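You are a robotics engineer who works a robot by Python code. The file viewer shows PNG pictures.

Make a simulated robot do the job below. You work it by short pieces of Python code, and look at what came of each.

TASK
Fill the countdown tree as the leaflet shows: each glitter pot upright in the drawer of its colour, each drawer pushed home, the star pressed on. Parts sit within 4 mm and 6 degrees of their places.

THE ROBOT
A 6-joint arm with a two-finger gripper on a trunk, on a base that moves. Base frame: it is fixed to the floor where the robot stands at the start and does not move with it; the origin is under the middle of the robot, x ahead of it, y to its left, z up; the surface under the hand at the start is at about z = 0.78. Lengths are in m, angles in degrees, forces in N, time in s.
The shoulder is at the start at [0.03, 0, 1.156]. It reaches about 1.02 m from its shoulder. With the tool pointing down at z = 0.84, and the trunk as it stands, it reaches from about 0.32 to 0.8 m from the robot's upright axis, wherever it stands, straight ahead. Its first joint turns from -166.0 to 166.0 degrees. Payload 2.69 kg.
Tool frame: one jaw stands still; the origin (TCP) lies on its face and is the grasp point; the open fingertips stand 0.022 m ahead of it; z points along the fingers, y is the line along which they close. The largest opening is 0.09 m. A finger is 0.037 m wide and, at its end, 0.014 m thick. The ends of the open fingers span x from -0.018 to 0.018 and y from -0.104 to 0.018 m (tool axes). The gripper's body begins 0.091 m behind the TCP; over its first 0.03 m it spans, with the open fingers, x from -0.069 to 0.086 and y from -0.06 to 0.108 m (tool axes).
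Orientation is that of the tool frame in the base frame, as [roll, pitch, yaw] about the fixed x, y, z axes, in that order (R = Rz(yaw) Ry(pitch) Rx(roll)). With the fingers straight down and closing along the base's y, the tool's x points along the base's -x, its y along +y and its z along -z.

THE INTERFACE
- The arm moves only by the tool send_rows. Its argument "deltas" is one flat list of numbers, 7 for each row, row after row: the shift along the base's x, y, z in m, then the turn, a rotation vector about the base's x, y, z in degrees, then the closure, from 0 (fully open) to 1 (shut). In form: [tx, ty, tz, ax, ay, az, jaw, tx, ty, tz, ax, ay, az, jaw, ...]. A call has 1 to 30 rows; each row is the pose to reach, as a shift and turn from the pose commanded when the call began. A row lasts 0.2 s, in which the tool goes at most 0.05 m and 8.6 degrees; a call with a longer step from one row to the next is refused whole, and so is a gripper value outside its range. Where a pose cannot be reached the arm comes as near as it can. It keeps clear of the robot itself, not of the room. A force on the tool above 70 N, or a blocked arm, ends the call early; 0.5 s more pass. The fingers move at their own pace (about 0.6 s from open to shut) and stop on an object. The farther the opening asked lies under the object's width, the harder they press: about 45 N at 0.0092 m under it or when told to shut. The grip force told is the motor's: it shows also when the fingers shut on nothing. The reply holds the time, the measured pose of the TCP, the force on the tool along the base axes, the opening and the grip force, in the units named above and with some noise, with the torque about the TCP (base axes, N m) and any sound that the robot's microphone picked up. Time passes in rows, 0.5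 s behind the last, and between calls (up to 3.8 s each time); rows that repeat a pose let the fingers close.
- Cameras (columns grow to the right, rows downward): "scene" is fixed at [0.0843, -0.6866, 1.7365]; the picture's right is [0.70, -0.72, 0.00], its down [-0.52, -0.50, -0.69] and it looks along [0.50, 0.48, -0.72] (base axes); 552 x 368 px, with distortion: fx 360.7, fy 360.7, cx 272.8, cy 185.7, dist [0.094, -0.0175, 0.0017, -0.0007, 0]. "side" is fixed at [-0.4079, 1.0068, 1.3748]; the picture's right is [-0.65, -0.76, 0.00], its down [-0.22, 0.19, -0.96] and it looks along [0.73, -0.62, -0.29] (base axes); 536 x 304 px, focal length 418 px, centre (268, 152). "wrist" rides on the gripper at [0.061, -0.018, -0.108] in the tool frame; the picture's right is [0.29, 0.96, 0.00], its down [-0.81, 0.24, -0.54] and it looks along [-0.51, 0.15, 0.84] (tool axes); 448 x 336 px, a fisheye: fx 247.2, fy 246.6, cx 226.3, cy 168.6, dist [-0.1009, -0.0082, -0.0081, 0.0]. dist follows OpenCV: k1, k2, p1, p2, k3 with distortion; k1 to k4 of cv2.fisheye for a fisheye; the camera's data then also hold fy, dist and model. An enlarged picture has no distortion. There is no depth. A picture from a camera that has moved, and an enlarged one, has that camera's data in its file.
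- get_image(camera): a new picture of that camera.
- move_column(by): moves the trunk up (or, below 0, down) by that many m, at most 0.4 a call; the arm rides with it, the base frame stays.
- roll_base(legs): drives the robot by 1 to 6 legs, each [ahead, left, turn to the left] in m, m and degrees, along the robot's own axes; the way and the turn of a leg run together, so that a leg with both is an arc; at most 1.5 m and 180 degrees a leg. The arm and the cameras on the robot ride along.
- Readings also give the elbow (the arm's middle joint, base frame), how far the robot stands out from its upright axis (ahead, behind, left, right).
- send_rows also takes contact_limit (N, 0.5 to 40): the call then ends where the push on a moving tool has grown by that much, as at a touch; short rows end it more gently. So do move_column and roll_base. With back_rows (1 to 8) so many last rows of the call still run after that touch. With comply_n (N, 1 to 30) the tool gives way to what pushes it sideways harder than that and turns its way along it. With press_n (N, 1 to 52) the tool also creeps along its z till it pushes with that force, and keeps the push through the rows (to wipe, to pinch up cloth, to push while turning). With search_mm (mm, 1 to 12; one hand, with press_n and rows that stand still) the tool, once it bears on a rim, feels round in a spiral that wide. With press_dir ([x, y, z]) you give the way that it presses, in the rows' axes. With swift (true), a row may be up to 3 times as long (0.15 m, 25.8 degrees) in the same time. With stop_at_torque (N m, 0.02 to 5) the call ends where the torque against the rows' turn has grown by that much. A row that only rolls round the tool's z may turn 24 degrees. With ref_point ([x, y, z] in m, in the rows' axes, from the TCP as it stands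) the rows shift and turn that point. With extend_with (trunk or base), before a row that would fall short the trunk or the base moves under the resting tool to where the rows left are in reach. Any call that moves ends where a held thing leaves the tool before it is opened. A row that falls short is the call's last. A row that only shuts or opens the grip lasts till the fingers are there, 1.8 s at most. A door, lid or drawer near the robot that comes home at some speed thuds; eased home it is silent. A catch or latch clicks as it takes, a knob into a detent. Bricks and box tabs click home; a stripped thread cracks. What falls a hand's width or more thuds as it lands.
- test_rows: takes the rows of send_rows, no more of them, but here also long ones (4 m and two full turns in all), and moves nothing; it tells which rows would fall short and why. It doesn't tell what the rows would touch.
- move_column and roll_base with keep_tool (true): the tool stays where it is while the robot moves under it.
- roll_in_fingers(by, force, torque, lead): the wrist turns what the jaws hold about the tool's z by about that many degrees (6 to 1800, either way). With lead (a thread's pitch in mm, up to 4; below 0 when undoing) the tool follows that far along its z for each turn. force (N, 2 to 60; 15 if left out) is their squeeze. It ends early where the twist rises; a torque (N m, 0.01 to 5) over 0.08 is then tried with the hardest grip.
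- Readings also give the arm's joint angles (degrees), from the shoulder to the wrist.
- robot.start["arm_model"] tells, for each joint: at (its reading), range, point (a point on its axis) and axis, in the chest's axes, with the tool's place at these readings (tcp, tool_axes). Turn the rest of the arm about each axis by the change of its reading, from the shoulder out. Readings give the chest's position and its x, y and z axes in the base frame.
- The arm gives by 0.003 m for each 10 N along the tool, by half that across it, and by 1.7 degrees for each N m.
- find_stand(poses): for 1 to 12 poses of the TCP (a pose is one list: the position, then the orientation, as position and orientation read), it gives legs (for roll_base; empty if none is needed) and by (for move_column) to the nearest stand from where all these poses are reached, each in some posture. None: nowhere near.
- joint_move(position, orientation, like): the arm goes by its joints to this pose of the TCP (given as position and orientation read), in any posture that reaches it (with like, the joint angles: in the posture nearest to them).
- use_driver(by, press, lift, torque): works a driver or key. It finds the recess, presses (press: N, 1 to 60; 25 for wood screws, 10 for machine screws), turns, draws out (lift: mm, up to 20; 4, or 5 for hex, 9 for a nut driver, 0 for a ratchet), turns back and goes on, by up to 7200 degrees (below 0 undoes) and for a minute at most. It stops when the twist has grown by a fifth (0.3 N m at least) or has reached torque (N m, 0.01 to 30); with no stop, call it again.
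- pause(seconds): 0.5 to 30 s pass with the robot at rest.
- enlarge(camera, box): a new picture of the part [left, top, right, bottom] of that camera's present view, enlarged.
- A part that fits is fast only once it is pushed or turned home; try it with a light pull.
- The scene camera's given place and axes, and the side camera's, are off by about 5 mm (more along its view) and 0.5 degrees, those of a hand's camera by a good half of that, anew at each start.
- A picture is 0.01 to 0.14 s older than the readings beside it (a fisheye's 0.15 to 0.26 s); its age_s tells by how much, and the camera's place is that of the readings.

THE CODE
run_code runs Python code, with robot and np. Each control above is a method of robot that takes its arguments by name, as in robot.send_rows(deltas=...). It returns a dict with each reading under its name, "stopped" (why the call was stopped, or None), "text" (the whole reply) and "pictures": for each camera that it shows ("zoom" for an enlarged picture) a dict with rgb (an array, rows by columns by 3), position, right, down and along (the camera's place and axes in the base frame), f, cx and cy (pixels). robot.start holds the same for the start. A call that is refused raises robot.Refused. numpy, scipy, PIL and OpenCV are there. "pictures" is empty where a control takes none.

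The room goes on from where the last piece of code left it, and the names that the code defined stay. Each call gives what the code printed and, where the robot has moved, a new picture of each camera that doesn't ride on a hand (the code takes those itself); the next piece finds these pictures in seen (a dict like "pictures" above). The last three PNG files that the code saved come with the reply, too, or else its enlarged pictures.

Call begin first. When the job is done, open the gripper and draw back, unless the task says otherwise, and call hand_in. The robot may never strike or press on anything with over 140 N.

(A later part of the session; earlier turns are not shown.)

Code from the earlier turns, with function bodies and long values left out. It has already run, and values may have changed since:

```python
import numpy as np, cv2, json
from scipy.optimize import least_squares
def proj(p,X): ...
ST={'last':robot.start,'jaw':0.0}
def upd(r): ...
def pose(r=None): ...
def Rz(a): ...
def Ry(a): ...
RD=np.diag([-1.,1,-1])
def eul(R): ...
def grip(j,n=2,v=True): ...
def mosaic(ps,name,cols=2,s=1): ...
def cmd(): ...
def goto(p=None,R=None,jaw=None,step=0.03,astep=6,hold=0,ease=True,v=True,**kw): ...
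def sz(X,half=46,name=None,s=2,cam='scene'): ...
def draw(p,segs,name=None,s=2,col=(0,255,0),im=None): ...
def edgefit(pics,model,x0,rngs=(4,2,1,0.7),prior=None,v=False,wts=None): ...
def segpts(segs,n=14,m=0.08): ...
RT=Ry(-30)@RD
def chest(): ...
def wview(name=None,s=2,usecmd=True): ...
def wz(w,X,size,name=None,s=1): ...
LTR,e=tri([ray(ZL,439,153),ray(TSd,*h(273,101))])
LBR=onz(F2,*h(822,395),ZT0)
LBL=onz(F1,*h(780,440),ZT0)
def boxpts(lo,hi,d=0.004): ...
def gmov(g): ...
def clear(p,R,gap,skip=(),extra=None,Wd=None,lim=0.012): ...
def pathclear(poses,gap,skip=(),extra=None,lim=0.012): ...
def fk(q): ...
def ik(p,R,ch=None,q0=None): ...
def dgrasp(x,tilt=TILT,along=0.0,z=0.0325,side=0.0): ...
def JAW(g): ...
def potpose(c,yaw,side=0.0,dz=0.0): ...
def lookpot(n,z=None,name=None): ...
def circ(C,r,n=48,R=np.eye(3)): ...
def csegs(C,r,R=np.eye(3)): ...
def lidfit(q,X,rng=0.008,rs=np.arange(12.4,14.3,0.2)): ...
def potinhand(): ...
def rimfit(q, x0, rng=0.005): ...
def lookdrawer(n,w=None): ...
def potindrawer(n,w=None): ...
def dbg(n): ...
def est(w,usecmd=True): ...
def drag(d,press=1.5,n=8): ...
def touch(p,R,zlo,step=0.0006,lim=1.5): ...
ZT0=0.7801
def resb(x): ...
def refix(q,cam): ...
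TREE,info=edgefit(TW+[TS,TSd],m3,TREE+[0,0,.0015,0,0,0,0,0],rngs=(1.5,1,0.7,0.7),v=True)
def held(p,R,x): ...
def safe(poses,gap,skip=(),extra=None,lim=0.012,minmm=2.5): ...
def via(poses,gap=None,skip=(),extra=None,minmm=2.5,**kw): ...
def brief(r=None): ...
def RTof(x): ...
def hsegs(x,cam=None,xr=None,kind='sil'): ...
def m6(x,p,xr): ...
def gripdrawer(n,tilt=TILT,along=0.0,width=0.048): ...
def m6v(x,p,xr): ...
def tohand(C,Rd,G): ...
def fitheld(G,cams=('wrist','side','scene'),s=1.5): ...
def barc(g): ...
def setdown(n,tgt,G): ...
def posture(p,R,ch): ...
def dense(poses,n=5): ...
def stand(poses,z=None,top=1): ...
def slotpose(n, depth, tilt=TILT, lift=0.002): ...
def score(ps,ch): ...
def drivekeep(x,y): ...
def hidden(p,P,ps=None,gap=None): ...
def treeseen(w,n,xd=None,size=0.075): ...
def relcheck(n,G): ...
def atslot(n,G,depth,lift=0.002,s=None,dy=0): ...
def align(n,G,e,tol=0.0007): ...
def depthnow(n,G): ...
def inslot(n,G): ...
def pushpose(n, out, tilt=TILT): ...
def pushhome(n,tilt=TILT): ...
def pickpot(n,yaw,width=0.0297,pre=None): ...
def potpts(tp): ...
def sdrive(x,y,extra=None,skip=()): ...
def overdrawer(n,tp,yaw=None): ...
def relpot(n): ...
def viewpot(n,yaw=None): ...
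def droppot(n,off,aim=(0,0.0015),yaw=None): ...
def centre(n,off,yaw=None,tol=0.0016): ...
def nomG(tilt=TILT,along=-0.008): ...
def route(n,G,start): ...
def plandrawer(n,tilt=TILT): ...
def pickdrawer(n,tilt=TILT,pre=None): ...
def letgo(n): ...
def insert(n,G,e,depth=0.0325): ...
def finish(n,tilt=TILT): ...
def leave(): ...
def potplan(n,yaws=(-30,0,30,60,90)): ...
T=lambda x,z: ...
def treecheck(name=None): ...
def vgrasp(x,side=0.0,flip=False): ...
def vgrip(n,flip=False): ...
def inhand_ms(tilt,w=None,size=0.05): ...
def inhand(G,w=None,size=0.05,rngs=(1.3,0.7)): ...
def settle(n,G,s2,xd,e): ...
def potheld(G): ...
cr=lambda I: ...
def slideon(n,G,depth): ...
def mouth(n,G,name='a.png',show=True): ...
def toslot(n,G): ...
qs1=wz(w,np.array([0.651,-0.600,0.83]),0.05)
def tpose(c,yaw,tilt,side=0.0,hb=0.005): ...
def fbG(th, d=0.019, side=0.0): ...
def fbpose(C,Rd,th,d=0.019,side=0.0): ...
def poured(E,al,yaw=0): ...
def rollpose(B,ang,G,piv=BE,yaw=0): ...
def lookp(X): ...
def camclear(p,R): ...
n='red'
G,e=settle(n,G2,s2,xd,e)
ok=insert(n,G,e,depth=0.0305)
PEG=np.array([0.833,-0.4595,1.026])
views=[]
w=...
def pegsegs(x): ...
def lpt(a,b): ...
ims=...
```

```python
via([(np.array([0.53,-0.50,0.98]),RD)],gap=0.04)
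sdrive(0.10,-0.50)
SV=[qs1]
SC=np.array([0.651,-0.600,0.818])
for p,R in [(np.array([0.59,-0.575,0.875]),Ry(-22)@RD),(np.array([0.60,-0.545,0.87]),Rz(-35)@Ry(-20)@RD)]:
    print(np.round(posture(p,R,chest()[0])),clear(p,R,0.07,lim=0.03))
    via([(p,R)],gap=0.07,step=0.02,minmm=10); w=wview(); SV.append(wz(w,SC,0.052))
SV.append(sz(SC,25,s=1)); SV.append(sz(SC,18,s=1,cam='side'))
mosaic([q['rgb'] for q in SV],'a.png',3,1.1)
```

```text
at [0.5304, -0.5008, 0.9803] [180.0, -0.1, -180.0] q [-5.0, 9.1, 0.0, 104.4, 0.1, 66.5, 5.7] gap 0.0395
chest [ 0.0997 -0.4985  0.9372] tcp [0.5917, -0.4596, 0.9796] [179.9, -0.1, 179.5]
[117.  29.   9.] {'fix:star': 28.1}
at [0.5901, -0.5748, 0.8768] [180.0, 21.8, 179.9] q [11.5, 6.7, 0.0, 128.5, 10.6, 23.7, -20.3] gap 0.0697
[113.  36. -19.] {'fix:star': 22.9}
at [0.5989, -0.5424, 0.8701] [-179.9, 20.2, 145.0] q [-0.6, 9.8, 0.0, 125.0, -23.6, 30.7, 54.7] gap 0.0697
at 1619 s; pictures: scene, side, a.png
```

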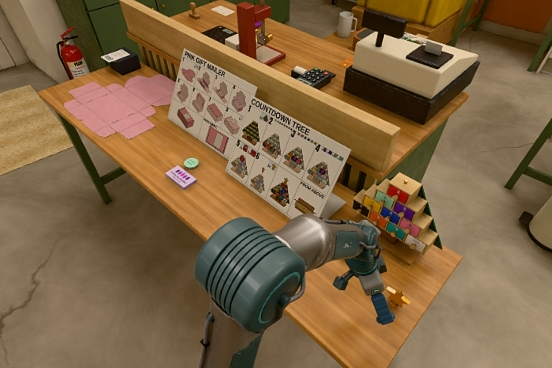

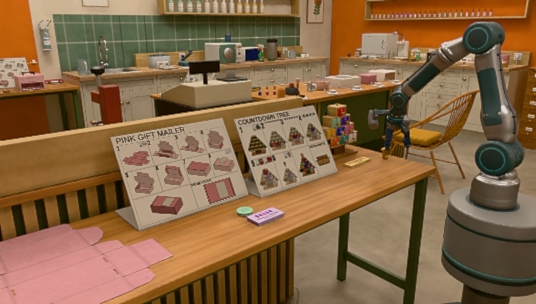

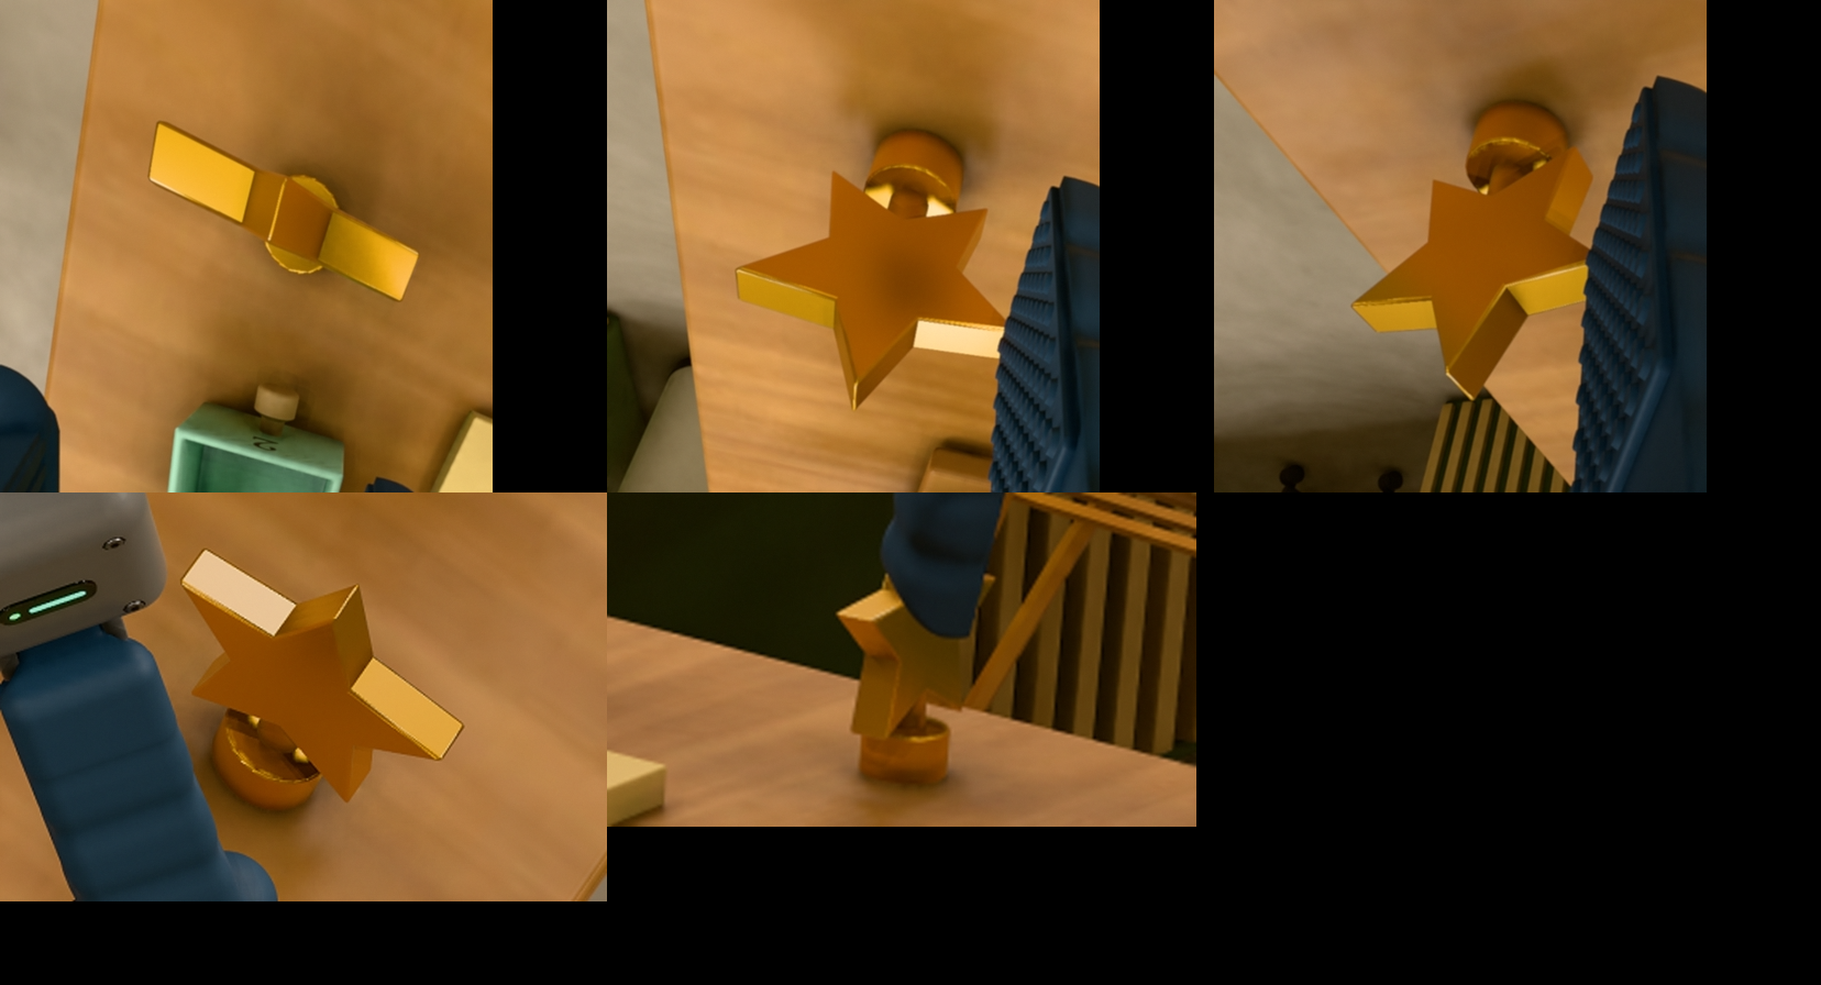

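```python
obs=[(1,0,-1,855,383),(1,0,1,854,409),(1,8,-1,737,269),(1,8,1,738,297),(1,9,-1,836,300),(1,9,1,834,327),(1,1,-1,916,319),(1,1,1,913,347),(1,7,-1,830,237),(1,6,-1,834,171),(1,5,-1,907,218),(1,4,-1,987,209),(1,3,-1,958,273),
(0,8,-1,159,122),(0,8,1,149,180),(0,2,-1,419,251),(0,2,1,403,301),(0,0,-1,288,178),(0,0,1,276,246),(0,9,-1,255,170),(0,9,1,243,222),(0,1,-1,333,209),(0,1,1,321,262),
(2,8,-1,1352,306),(2,8,1,1378,332),(2,0,-1,1447,372),(2,0,1,1473,400),(2,1,-1,1506,287),(2,1,1,1527,315),(2,6,-1,1434,180),(2,4,-1,1575,147),(2,4,1,1593,175),(2,7,-1,1428,243)]
def spt(sh,k,s):
    zc,Ro,Ri,t=sh; r=Ro if k%2==0 else Ri; a=np.radians(36*k); return np.array([s*t/2,r*np.sin(a),zc+r*np.cos(a)])
def rs(x):
    out=[]
    for v,k,s,u,vv in obs:
        X=np.r_[x[:2],ZT0]+Rz(x[2])@spt(x[3:7],k,s)+x[7+3*v:10+3*v]
        out+=list(np.ravel(proj(SV[v],X))-np.array([(u-607*v)/1.1,vv/1.1]))
    return np.r_[out,x[7:]/0.0005]
s_=least_squares(rs,np.r_[0.651,-0.6,5,0.043,0.033,0.015,0.011,np.zeros(9)],x_scale='jac'); xs=s_.x; print(xs[:7].round(4),(xs[7:]*1000).round(1),np.abs(s_.fun).mean())
SH=xs[3:7].copy(); SR,SHH=0.0115,0.012
def ssegs(C,R,sock=True):
    S=[]
    for s in (-1,1):
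        for k in range(10): S.append((C+R@spt(SH,k,s),C+R@spt(SH,k+1,s)))
    for k in range(10): S.append((C+R@spt(SH,k,-1),C+R@spt(SH,k,1)))
    if sock:
        a=np.linspace(0,2*np.pi,25)
        for z in (0,SHH):
            P=[C+R@[SR*np.cos(t),SR*np.sin(t),z] for t in a]; S+=list(zip(P[:-1],P[1:]))
    return S
print(csegs(PEG,0.004)[0])
mosaic([draw(q,ssegs(np.r_[xs[:2],ZT0]+(xs[7+3*i:10+3*i] if i<3 else 0),Rz(xs[2])),s=1.5) for i,q in enumerate(SV[:4])],'a.png',2,1)
```

```text
[ 0.6501 -0.5968  2.6518  0.042   0.0333  0.016   0.0106] [-0.5 -0.1  0.   0.2 -0.7  0.3  0.3  0.8 -0.3] 0.976872793044361
(array([ 0.837 , -0.4595,  1.026 ]), array([ 0.8369, -0.4602,  1.026 ]))
at 1619 s; pictures: a.png
```

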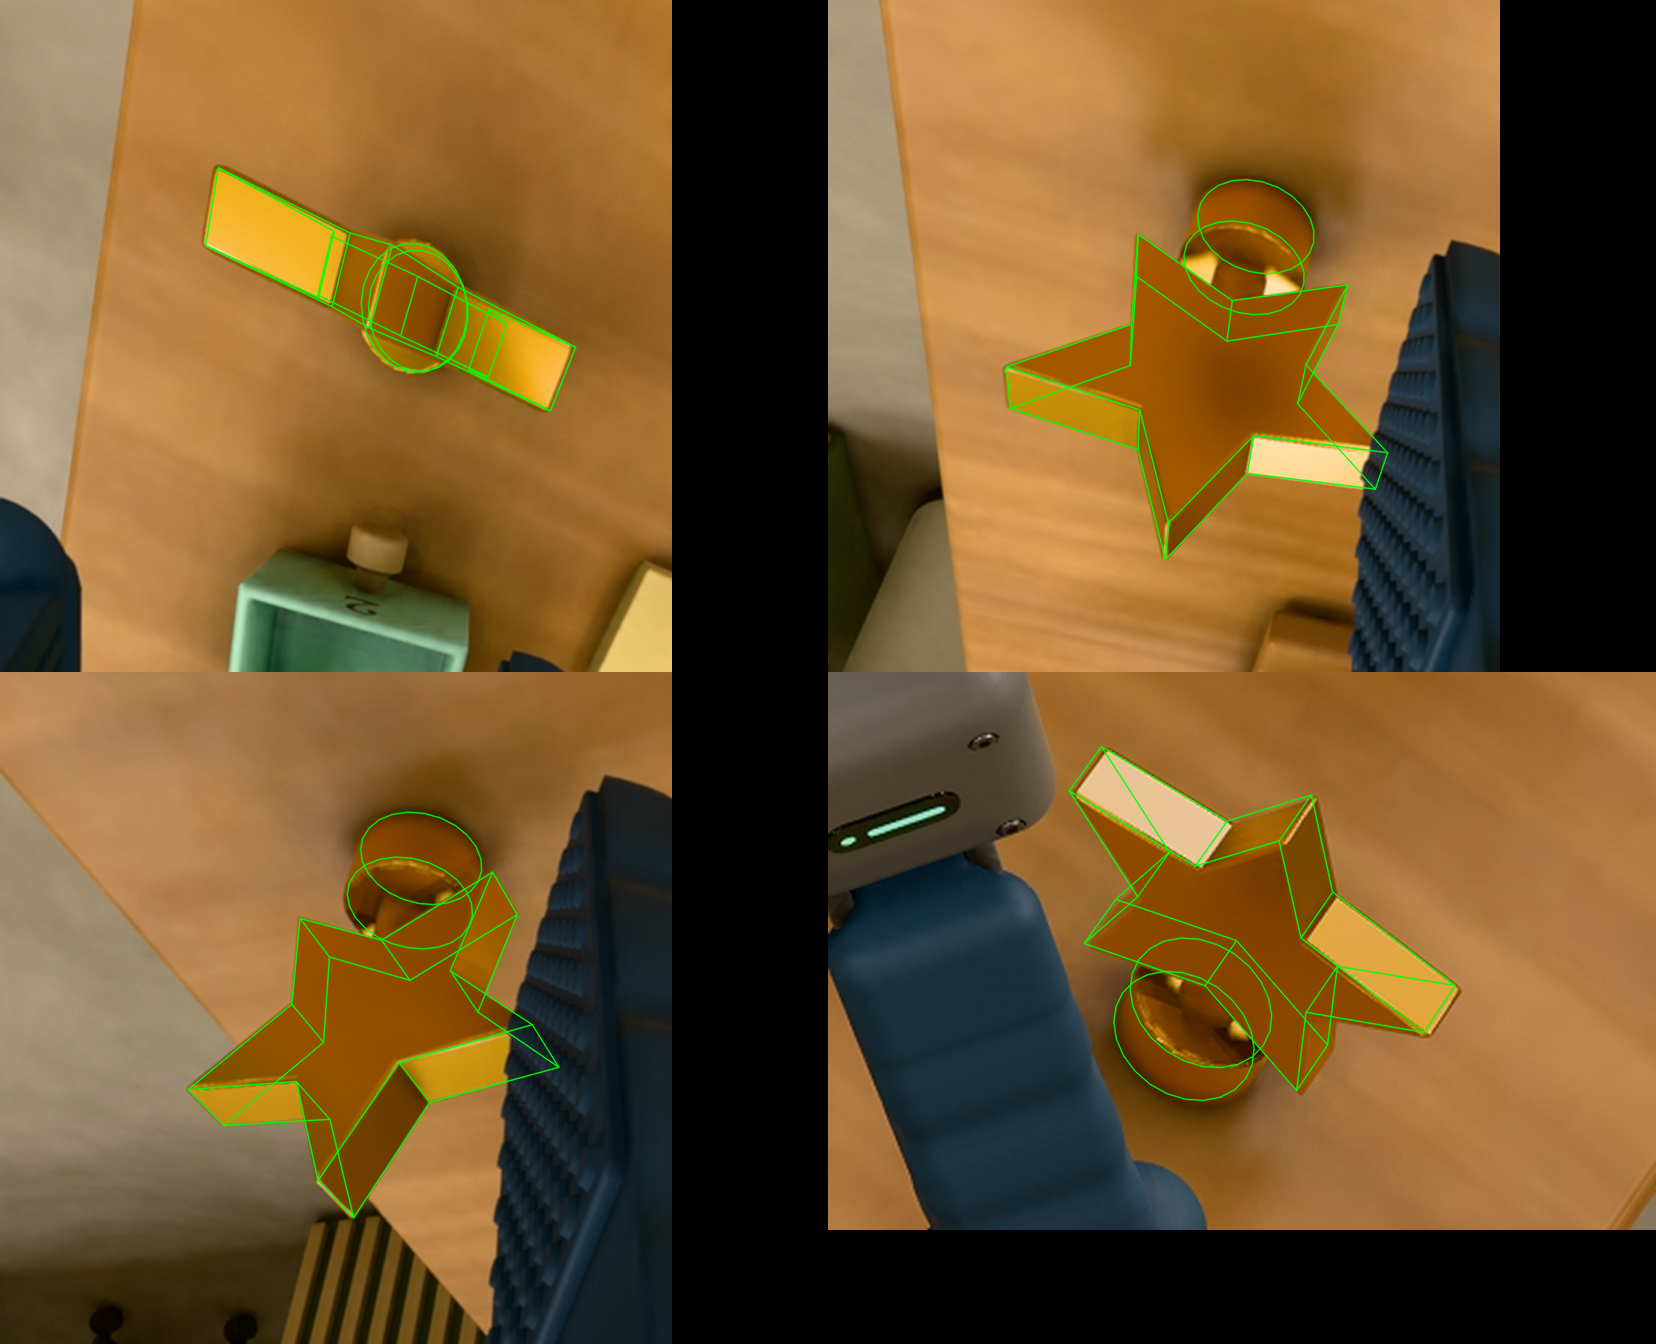

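```python
STAR=xs[:3].copy(); SR,SHH=0.0118,0.0125
via([(np.array([0.56,-0.50,0.93]),RD)],gap=0.03)
r=upd(robot.move_column(by=0.26)); r=upd(robot.pause(seconds=0.5)); ST['cmd']=pose(); ST['n']=1; brief(r); print(chest()[0])
RS=Rz(90+TREE[3])@RD
PEG=np.array([0.8333,-0.4591,1.0305])
for p in [(0.645,-0.597,0.825),(0.828,-0.459,1.064),(0.828,-0.459,1.12)]: print(np.round(posture(np.array(p),RS,chest()[0])),clear(np.array(p),RS,0.03,skip=['star'],lim=0.04))
```

```text
at [0.5601, -0.4989, 0.931] [-179.8, 0.4, 179.7] q [0.0, 7.1, 0.0, 115.1, -0.1, 57.4, 0.3] gap 0.0295
t 1625.6 p [0.5591, -0.5007, 1.1886] o [-179.8, 0.3, 179.7] F [0.3, -0.1, 0.0] gap 0.0295 g 0.2 |  mean force: [-0.15, 0.18, 0.55]
[ 0.101  -0.5002  1.1956]
[93. 27.  0.] {'fix:table': 22.9, 'mov:table': 29.0}
[51. 72.  0.] {'fix:tree': 11.0, 'mov:tree': 28.0}
[47. 79.  0.] {}
at 1626 s; pictures: scene, side
```

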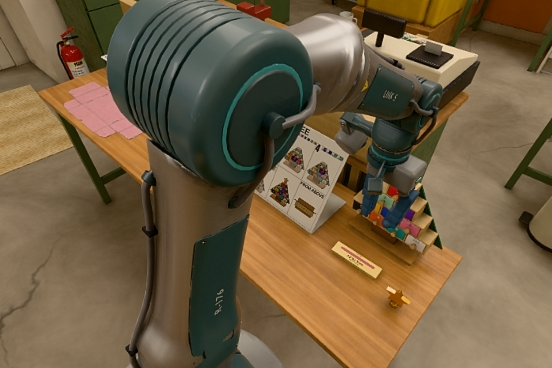

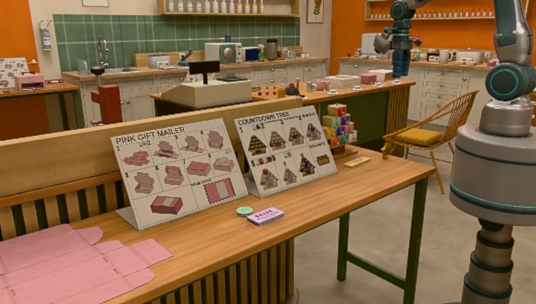

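```python
via([(np.array([0.66,-0.47,1.12]),RS),(np.array([0.8235,-0.459,1.10]),RS)],gap=0.03,step=0.025)
def pegfit(q,x0):
    # top chamfer circle + side lines by silhouette
    def mod(x,p,xr):
        C=np.array([x[0],x[1],0]); v=np.r_[xr[:2]-p['position'][:2],0]; v/=np.linalg.norm(v); s=np.array([-v[1],v[0],0]); S=[]
        for sg in (-1,1): S.append((C+sg*s*x[2]+[0,0,1.0215],C+sg*s*x[2]+[0,0,1.029]))
        a=np.linspace(-np.pi/2,np.pi/2,13); P=[C+(x[2]-0.0004)*(v*np.cos(t)+s*np.sin(t))+[0,0,PEG[2]-0.0003] for t in a]
        P1,T1=segpts(S,n=10,m=0.05); P2,T2=segpts(list(zip(P[:-1],P[1:])),n=2,m=0.25)
        return np.r_[P1,P2],np.r_[T1,T2]
    return edgefit([q],mod,np.r_[x0[:2],0.0038],rngs=(3,2,1,0.6),prior=[0.002,0.002,0.0002])
PV=[]
for z in (1.10,1.075):
    via([(np.array([0.8235,-0.459,z]),RS)],gap=0.03,step=0.008)
    w=wview(); q=wz(w,PEG,0.02); xp,info=pegfit(q,PEG); print(xp,info); PV.append(draw(q,pegsegs([xp[0],xp[1],xp[2],PEG[2]]),s=1))
qs=sz(PEG+[0,0,0.01],20,s=1); qd=sz(PEG+[0,0,0.01],16,s=1,cam='side')
mosaic(PV+[draw(qs,pegsegs([xp[0],xp[1],xp[2],PEG[2]]),s=1),draw(qd,pegsegs([xp[0],xp[1],xp[2],PEG[2]]),s=1)],'a.png',2,1.3)
```

```text
at [0.824, -0.4579, 1.0998] [179.4, -0.3, -90.0] q [-3.4, 48.3, 0.0, 62.4, -0.2, 69.6, -86.4] gap 0.0295
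at [0.824, -0.4575, 1.0997] [179.8, 0.1, -90.0] q [-3.3, 48.1, 0.0, 62.9, 0.1, 69.0, -86.6] gap 0.0295
[ 0.8332 -0.4592  0.0032] [(44, 0.13, 0.91)]
at [0.8248, -0.4582, 1.0746] [179.8, 0.1, -90.0] q [-3.3, 49.4, 0.0, 64.3, 0.1, 66.3, -86.6] gap 0.0295
[ 0.8334 -0.4594  0.0031] [(41, 0.11, 0.86)]
at 1635 s; pictures: scene, side, a.png
```

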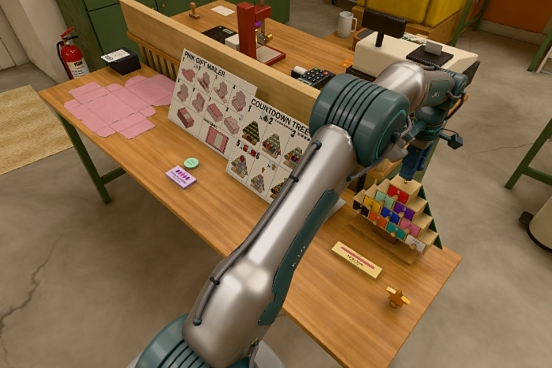

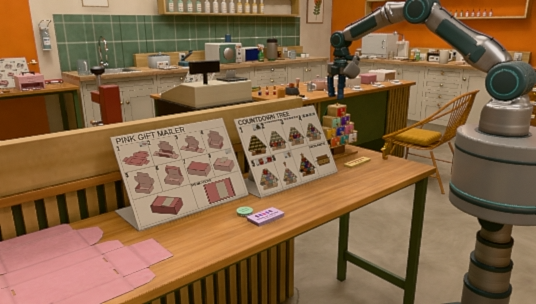

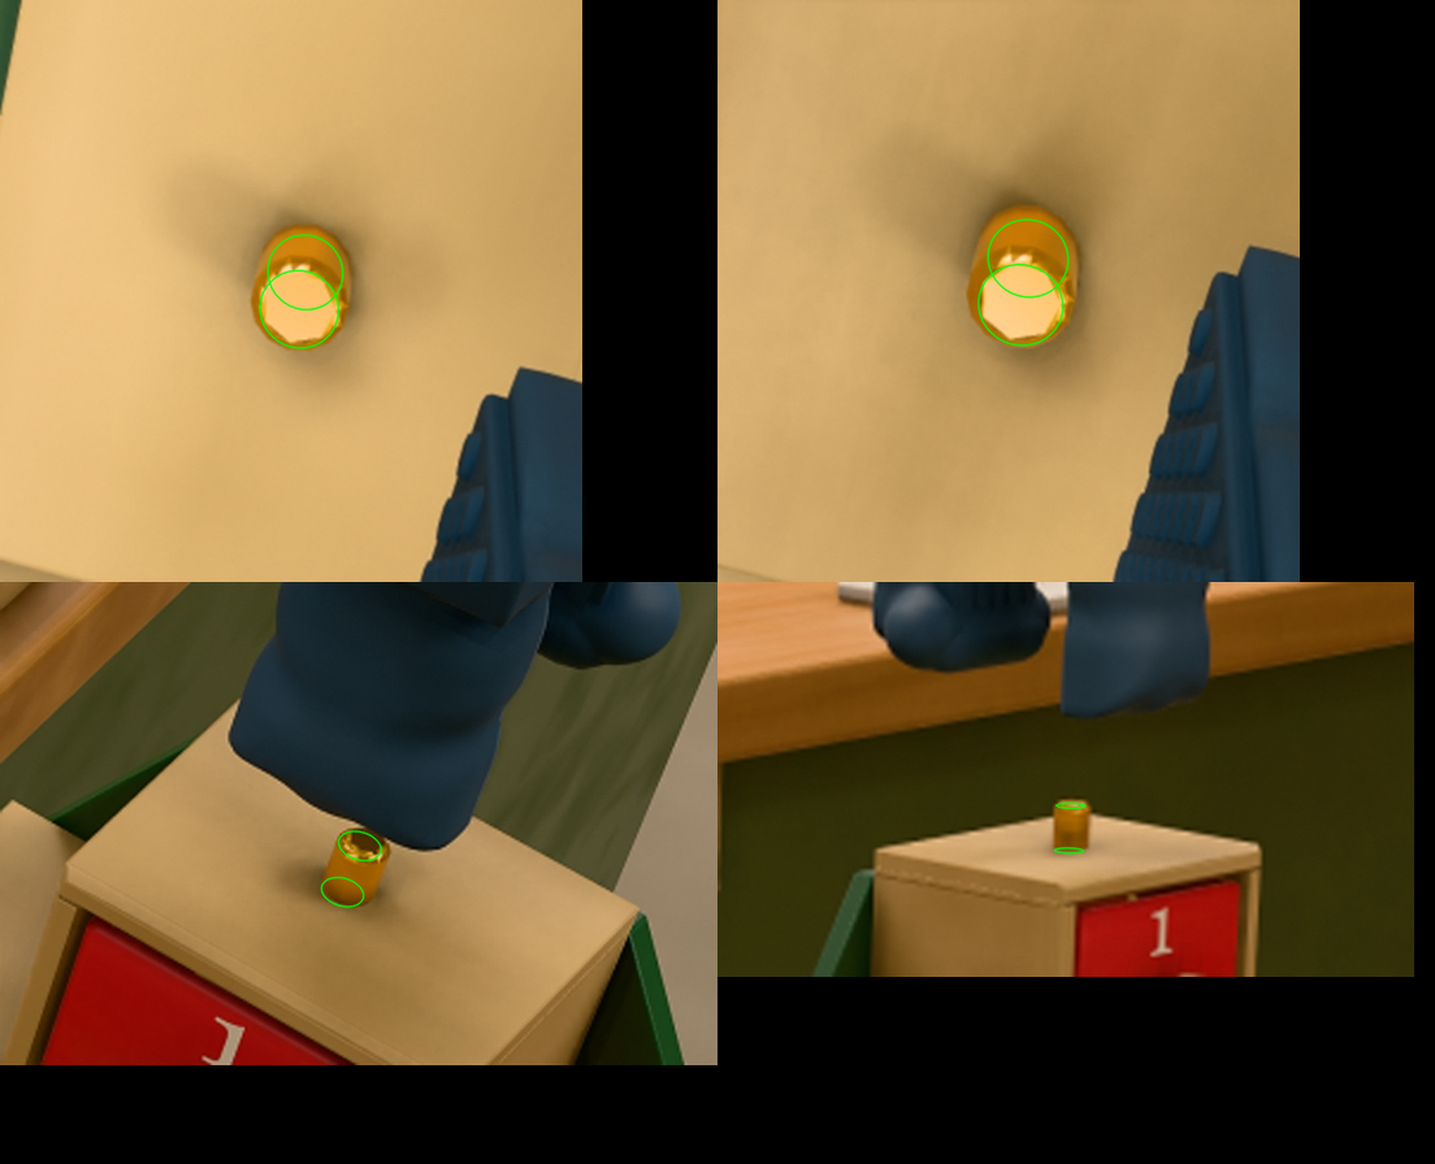

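```python
PEG=np.array([0.8333,-0.4599,1.0305])
def sgrasp(S,side=0.0,h=0.046):
    R=Rz(S[2]); return np.r_[S[:2],ZT0+h]+R@[-SH[3]/2-side,0,0],Rz(90+S[2])@RD
p,R=sgrasp(STAR,0.004)
via([(np.array([0.8235,-0.459,1.11]),RS),(np.array([0.66,-0.55,1.11]),RS),(np.r_[p[:2]+[-0.006,0],0.98],R),(np.r_[p[:2]+[-0.006,0],0.895],R)],gap=0.032,step=0.025)
def smodel(x,p,xr):
    C=np.array(x[:3]); R=RTof(x); Cr=np.array(xr[:3]); Rr=RTof(xr); cam=Rr.T@(p['position']-Cr); S=[]
    # edges of the side faces that look toward the camera and lie in the upper half
    for k in range(10):
        a,b=spt(SH,k,1),spt(SH,k+1,1); t=b-a; nrm=np.array([0,-t[2],t[1]]); m=(a+b)/2
        if nrm@(m-np.array([0,0,SH[0]]))<0: nrm=-nrm
        if nrm@(cam-m)/np.linalg.norm(nrm)/np.linalg.norm(cam-m)>0.25 and k in (0,1,8,9):
            for s in (-1,1): S.append((C+R@spt(SH,k,s),C+R@spt(SH,k+1,s)))
            for kk in (k,k+1): S.append((C+R@spt(SH,kk,-1),C+R@spt(SH,kk,1)))
    return segpts(S,n=8,m=0.1)
w=wview(); q=wz(w,np.r_[STAR[:2],0.825],0.048)
x0=np.r_[STAR[:2],ZT0,0,0,STAR[2]]
x1,info=edgefit([q],smodel,x0,rngs=(3,2,1,0.7),prior=[.002,.002,.0003,.1,.1,2]); print(x1,info)
mosaic([q['rgb'],draw(q,ssegs(x1[:3],RTof(x1)),s=1)],'a.png',2,1.5)
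```

```text
at [0.6347, -0.5982, 0.8974] [179.9, 0.2, -87.4] q [11.2, 44.7, 0.0, 109.4, 0.4, 25.7, -104.1] gap 0.0324
[ 0.6496 -0.5966  0.7797  0.019   0.0156  2.2125] [(90, 0.06, 0.76)]
at 1643 s; pictures: scene, side, a.png
```

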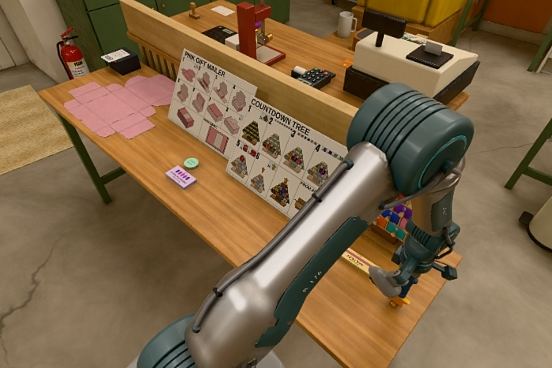

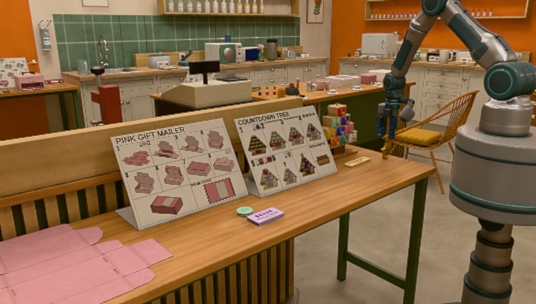

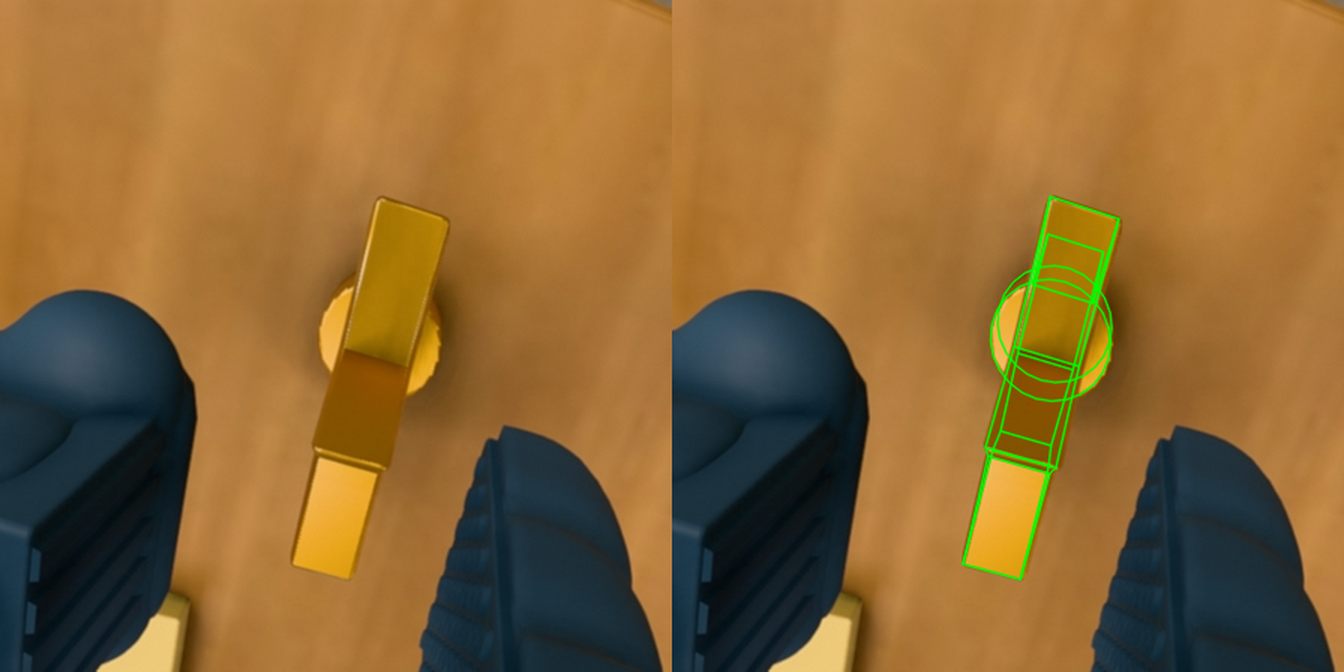

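```python
STAR=np.r_[x1[:2],x1[5]]
p,R=sgrasp(STAR,0.007)
goto(np.r_[p[:2],0.885],R,step=0.004,hold=1,v=False)
r=goto(p,R,step=0.004,hold=2,contact_limit=2); assert not r['stopped']
def starrel(x0,prior=[.002,.002,.0003,.1,.1,2]):
    w=wview(); q=wz(w,np.array(x0[:3])+[0,0,0.04],0.048); x1,info=edgefit([q],smodel,x0,rngs=(3,2,1,0.7),prior=prior)
    P_,R_=w['ps']; Gs=(R_.T@(x1[:3]-P_),R_.T@RTof(x1)); print('star',x1.round(4),info,'in tool',(Gs[0]*1000).round(1),'yaw rel',round(eul(R_@RD.T)[2]-90-x1[5],1))
    return x1,Gs,q
x1,Gs,q=starrel(np.r_[STAR[:2],ZT0,0,0,STAR[2]])
mosaic([q['rgb'],draw(q,ssegs(x1[:3],RTof(x1)),s=1)],'a.png',2,1.5)
```

```text
t 1648.5 p [0.6361, -0.5976, 0.8254] o [-179.9, 0.0, -87.5] F [-0.4, -0.5, -1.2] gap 0.0324 g 0.1 |  mean force: [-0.27, 0.23, -0.33]
star [ 0.6486 -0.5965  0.7792  0.0242  0.0003  2.5717] [(82, 0.08, 0.81)] in tool [ -0.5 -12.3  46.5] yaw rel -0.2
at 1649 s; pictures: scene, side, a.png
```

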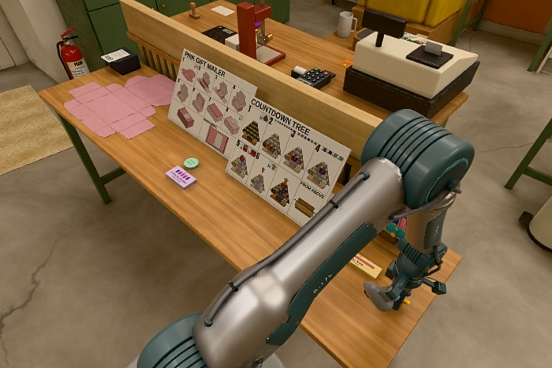

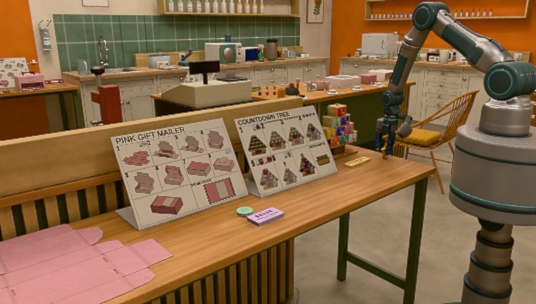

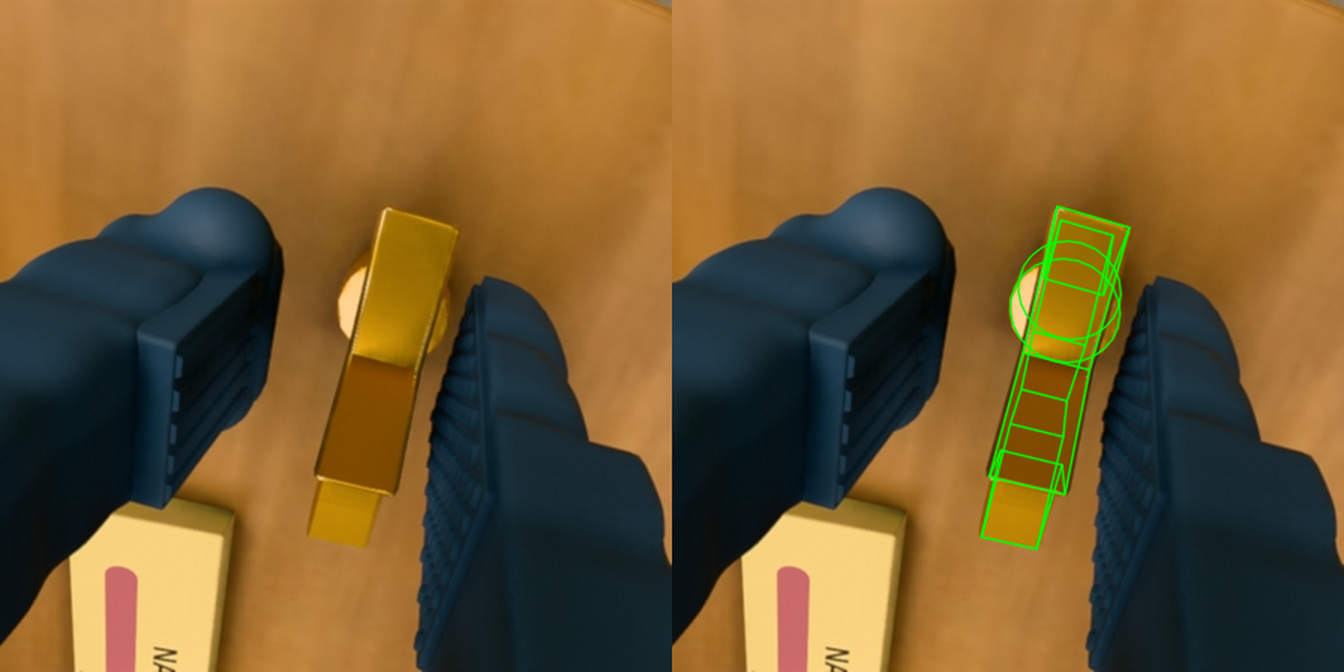

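```python
p,R=cmd()
goto(p+R@[Gs[0][0],Gs[0][1]+0.0060,0],R,step=0.001,hold=2,v=False)
x1,Gs,q0=starrel(x1)
d=Gs[0][1]+0.0057
if abs(d)>0.0005: goto(cmd()[0]+R@[0,d,0],R,step=0.0006,hold=1,v=False)
grip(JAW(0.020),v=False); grip(JAW(0.014),v=False); grip(JAW(0.007),n=2); grip(JAW(0.002),n=3)
SST=STAR.copy(); STAR=None
goto(cmd()[0]+[0,0,0.004],step=0.002,hold=2)
P_,R_=pose(); x0=np.r_[P_+R_@[0,-0.005,0.0465],0,0,x1[5]]
x1,Gs,q=starrel(x0,prior=[.002,.002,.001,1,.3,2])
mosaic([draw(q,ssegs(x1[:3],RTof(x1)),s=1),q['rgb'],sz(x1[:3]+[0,0,0.03],20,s=1)['rgb'],sz(x1[:3]+[0,0,0.03],16,s=1,cam='side')['rgb']],'a.png',2,1.3)
```

```text
star [ 0.6506 -0.5965  0.779   0.0535 -0.0097  2.6527] [(86, 0.14, 0.75)] in tool [ 0.2 -7.1 46.6] yaw rel -0.2
t 1654.9 p [0.6441, -0.5959, 0.8249] o [-180.0, 0.1, -87.5] F [0.1, -0.1, -1.0] gap 0.0117 g 21.1 |  mean force: [0.11, 0.06, -0.13]
t 1655.9 p [0.6444, -0.5956, 0.8249] o [-179.9, -0.1, -87.5] F [-0.2, 0.3, -0.2] gap 0.0113 g 45.2 |  mean force: [0.23, 0.1, -0.01]
t 1657.4 p [0.6451, -0.597, 0.8286] o [-179.9, -0.1, -87.5] F [-1.3, 0.4, 0.8] gap 0.0113 g 45.1 |  mean force: [0.04, -0.14, -0.28]
star [ 0.6506 -0.5966  0.7835  0.1816 -0.0461  1.8958] [(70, 0.12, 0.66)] in tool [-0.2 -5.9 45.7] yaw rel 0.5
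at 1657 s; pictures: scene, side, a.png
```

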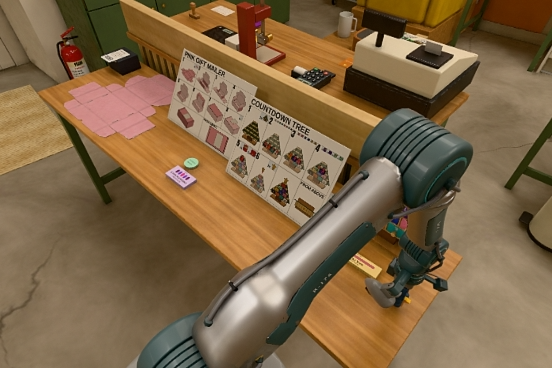

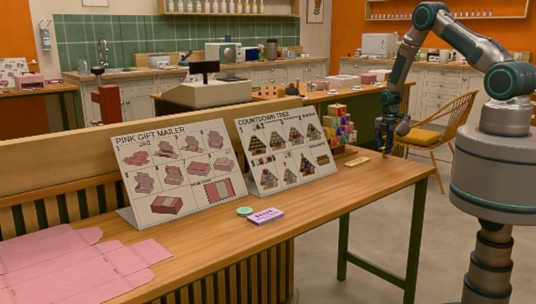

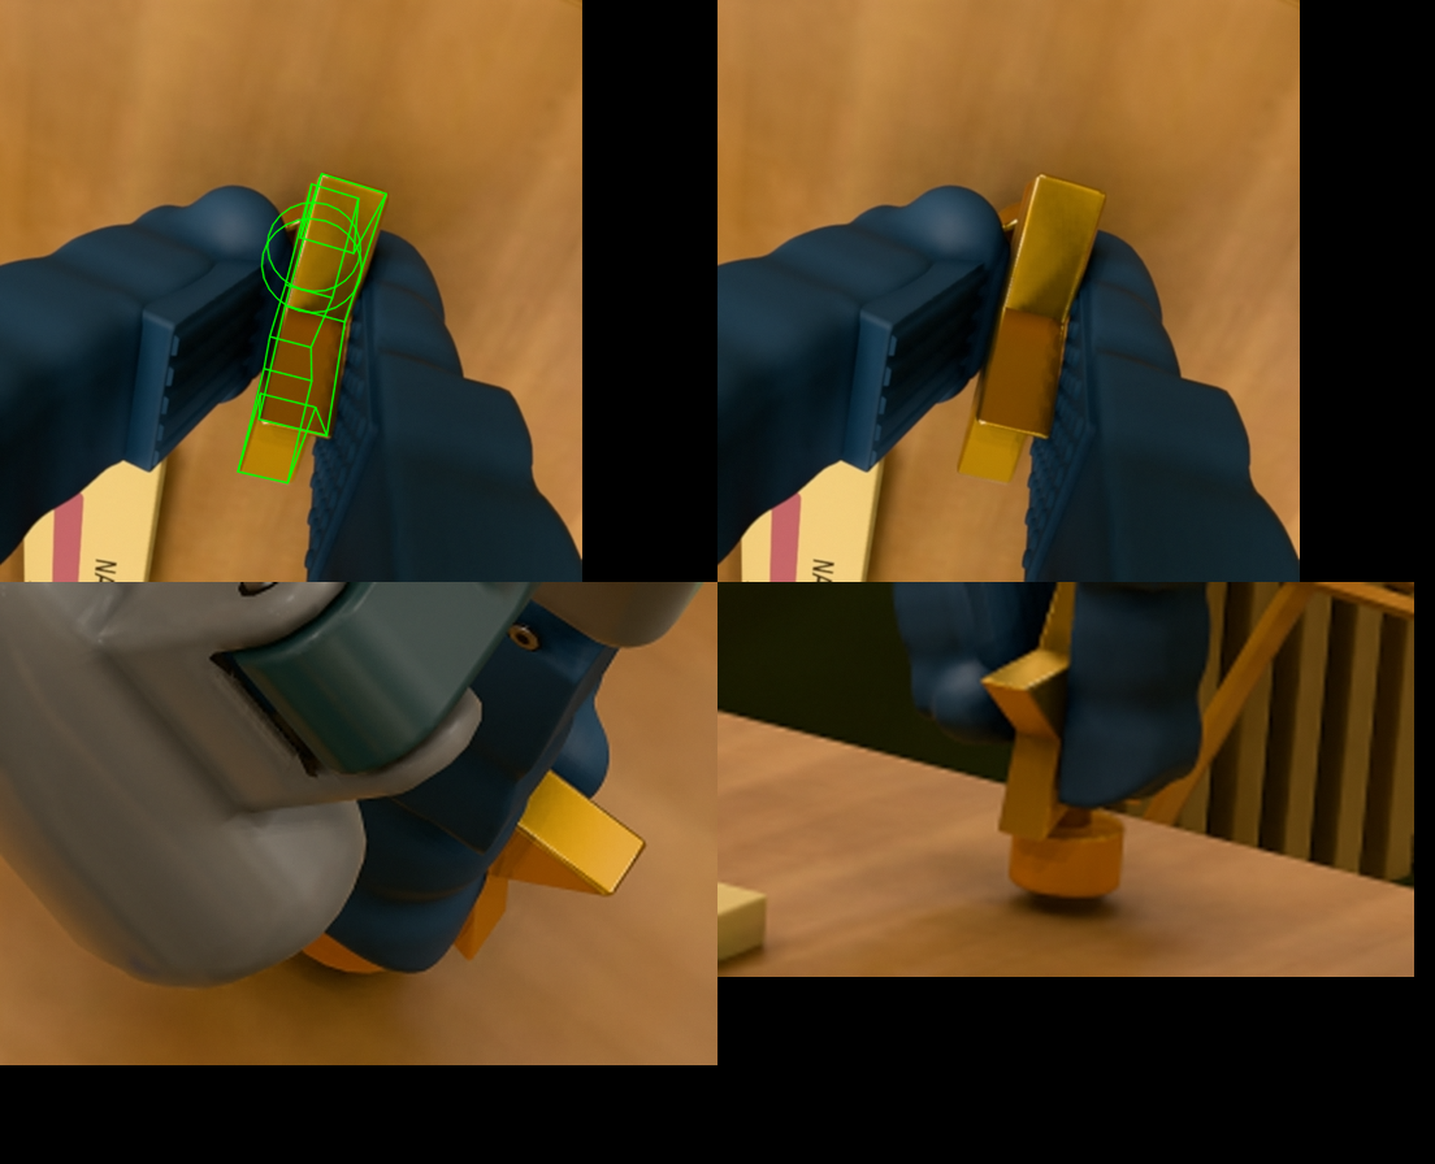

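```python
a=np.linspace(0,2*np.pi,13)[:-1]
exs=np.array([spt(SH,k,s) for k in range(10) for s in (-1,1)]+[[SR*np.cos(t),SR*np.sin(t),z] for t in a for z in (0,SHH)]+[[0,0,0]])@Gs[1].T+Gs[0]
GS=(Gs[0].copy(),Gs[1].copy())
RS=Rz(90+TREE[3]+0.3)@RD
def spose(zb,d=(0,0)): return np.r_[PEG[:2]+d,zb]-RS@GS[0],RS
p,R=cmd()
via([(np.r_[p[:2],0.90],R),(np.array([0.66,-0.56,1.115]),RS),spose(1.07),spose(1.036)],extra=exs,step=0.015)
P_,R_=pose(); C=P_+R_@GS[0]; print('socket',C,'peg',PEG)
qs=sz(PEG+[0,0,0.008],16,s=1); qd=sz(PEG+[0,0,0.008],12,s=1,cam='side')
sg=csegs(C,SR)+csegs(C+[0,0,SHH],SR)+pegsegs([PEG[0],PEG[1],0.004,PEG[2]])
mosaic([qs['rgb'],qd['rgb'],draw(qs,sg,s=1),draw(qd,sg,s=1)],'a.png',2,1.4)
```

```text
clear {'held:table': 3.8, 'held:tree': 5.0}
at [0.8279, -0.4591, 1.0823] [179.9, -0.2, -90.1] q [-3.3, 49.4, 0.0, 63.1, -0.2, 67.3, -86.4] gap 0.0113
socket [ 0.8337 -0.4591  1.0366] peg [ 0.8333 -0.4599  1.0305]
at 1668 s; pictures: scene, side, a.png
```

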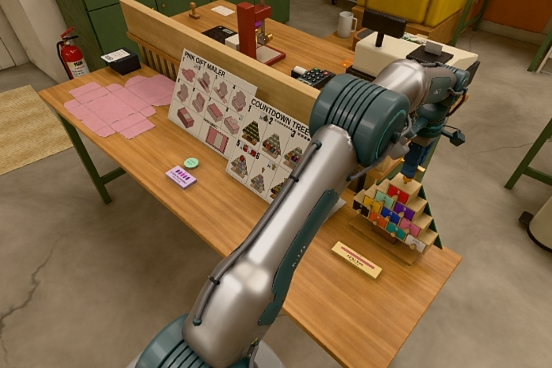

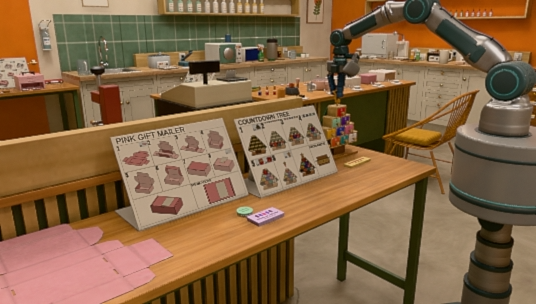

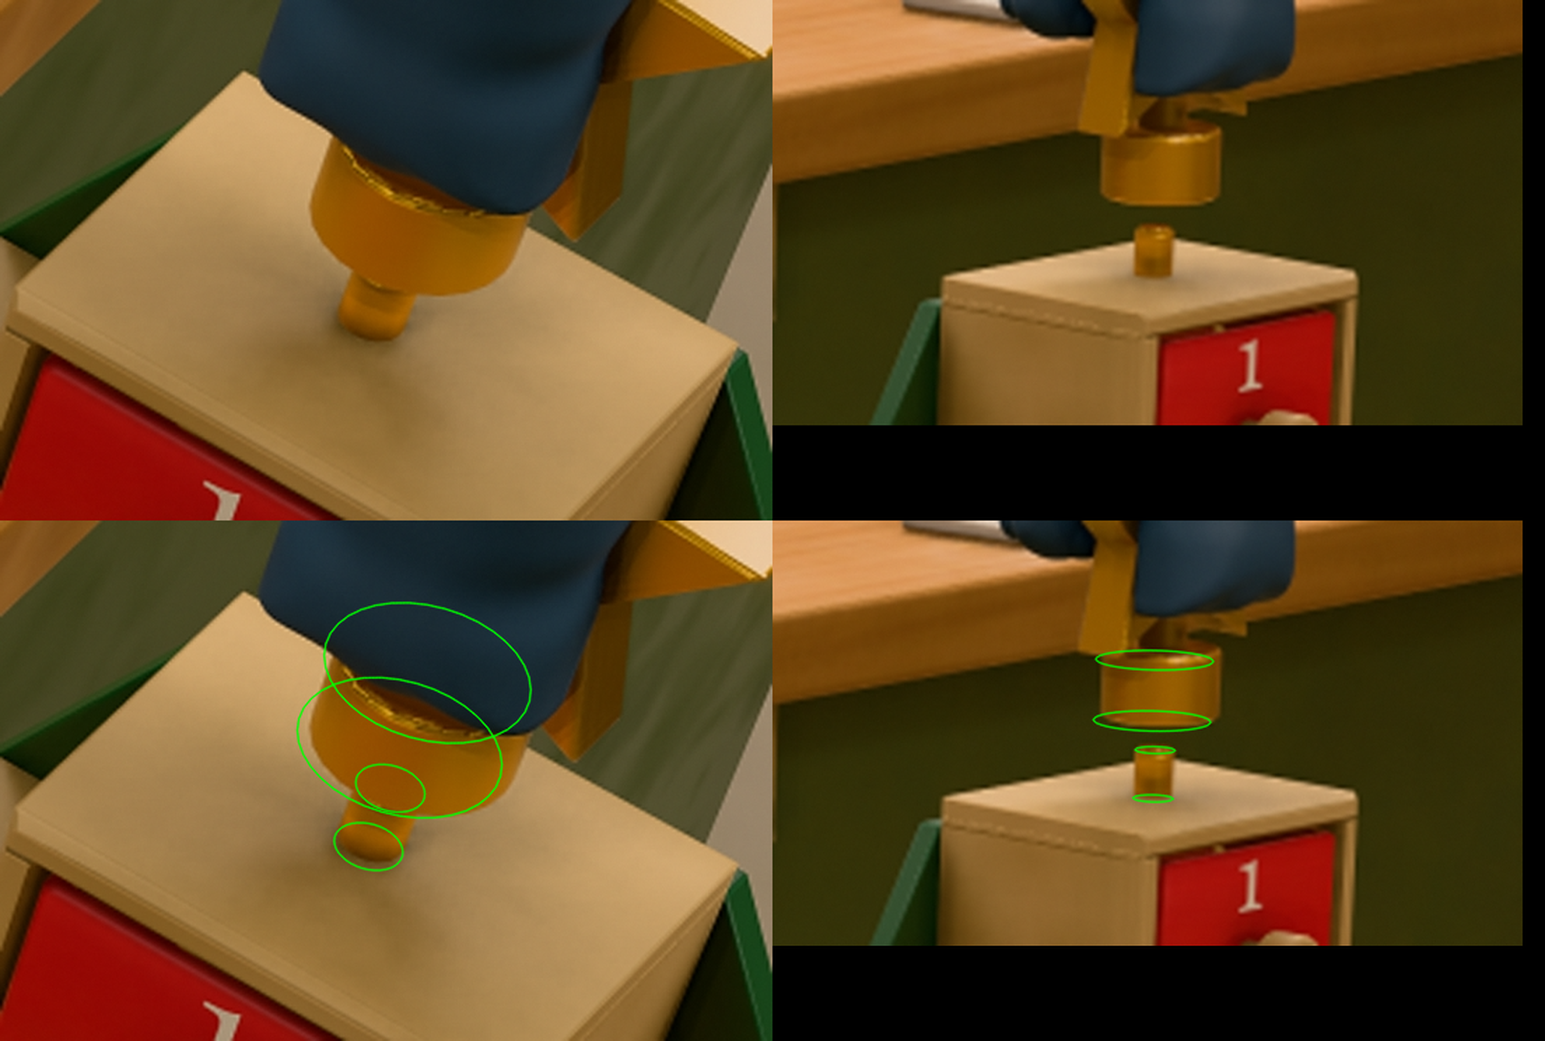

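```python
p,R=cmd()
goto(p+[0.001,0.0006,-0.003],R,step=0.001,hold=2,v=False)
qs0=sz(PEG+[0,0,0.008],16,s=1); qd0=sz(PEG+[0,0,0.008],12,s=1,cam='side')
p,R=cmd()
r=goto(np.r_[p[:2],1.0195+GS[0][2]],R,step=0.0006,ease=False,contact_limit=3)
r=upd(robot.pause(seconds=0.8)); print(r['text'])
P_,R_=pose(); C=P_+R_@GS[0]; print('socket',C)
qs=sz(PEG+[0,0,0.008],16,s=1); qd=sz(PEG+[0,0,0.008],12,s=1,cam='side')
mosaic([qs0['rgb'],qd0['rgb'],qs['rgb'],qd['rgb']],'a.png',2,1.4)
```

```text
t 1672.8 p [0.8298, -0.4584, 1.0737] o [179.8, -0.2, -90.1] F [-0.4, -0.1, 0.5] gap 0.0113 g 45.0 | stopped in row 12: the force on the tool changed by as much as was ask
clock: 1673.6
position: [0.8299, -0.4585, 1.0737]
orientation: [179.8, 0.0, -90.1]
force: [-2.5, 1.3, 1.3]
mean force: [-1.41, 0.46, 1.07]
moment: [0.05, 0.09, 0.0]
finger_gap: 0.0113
grasp_force: 44.8
joint angles: [-3.3, 50.2, 0.0, 62.8, -0.1, 66.9, -86.5]
elbow: [0.4651, -0.4798, 1.4273]
trunk travel left (down, up): [-0.265, 0.275]
robot x, y, heading: [0.0998, -0.4987, 0.2]
stands out: [0.79, 0.27, 0.27, 0.27]
chest position: [0.1028, -0.5003, 1.1961]
chest axes: [[1.0, 0.0016, -0.0037], [-0.0016, 1.0, -0.0003], [0.0037, 0.0003, 1.0]]
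socket [ 0.8357 -0.4583  1.0279]
at 1674 s; pictures: scene, side, a.png
```

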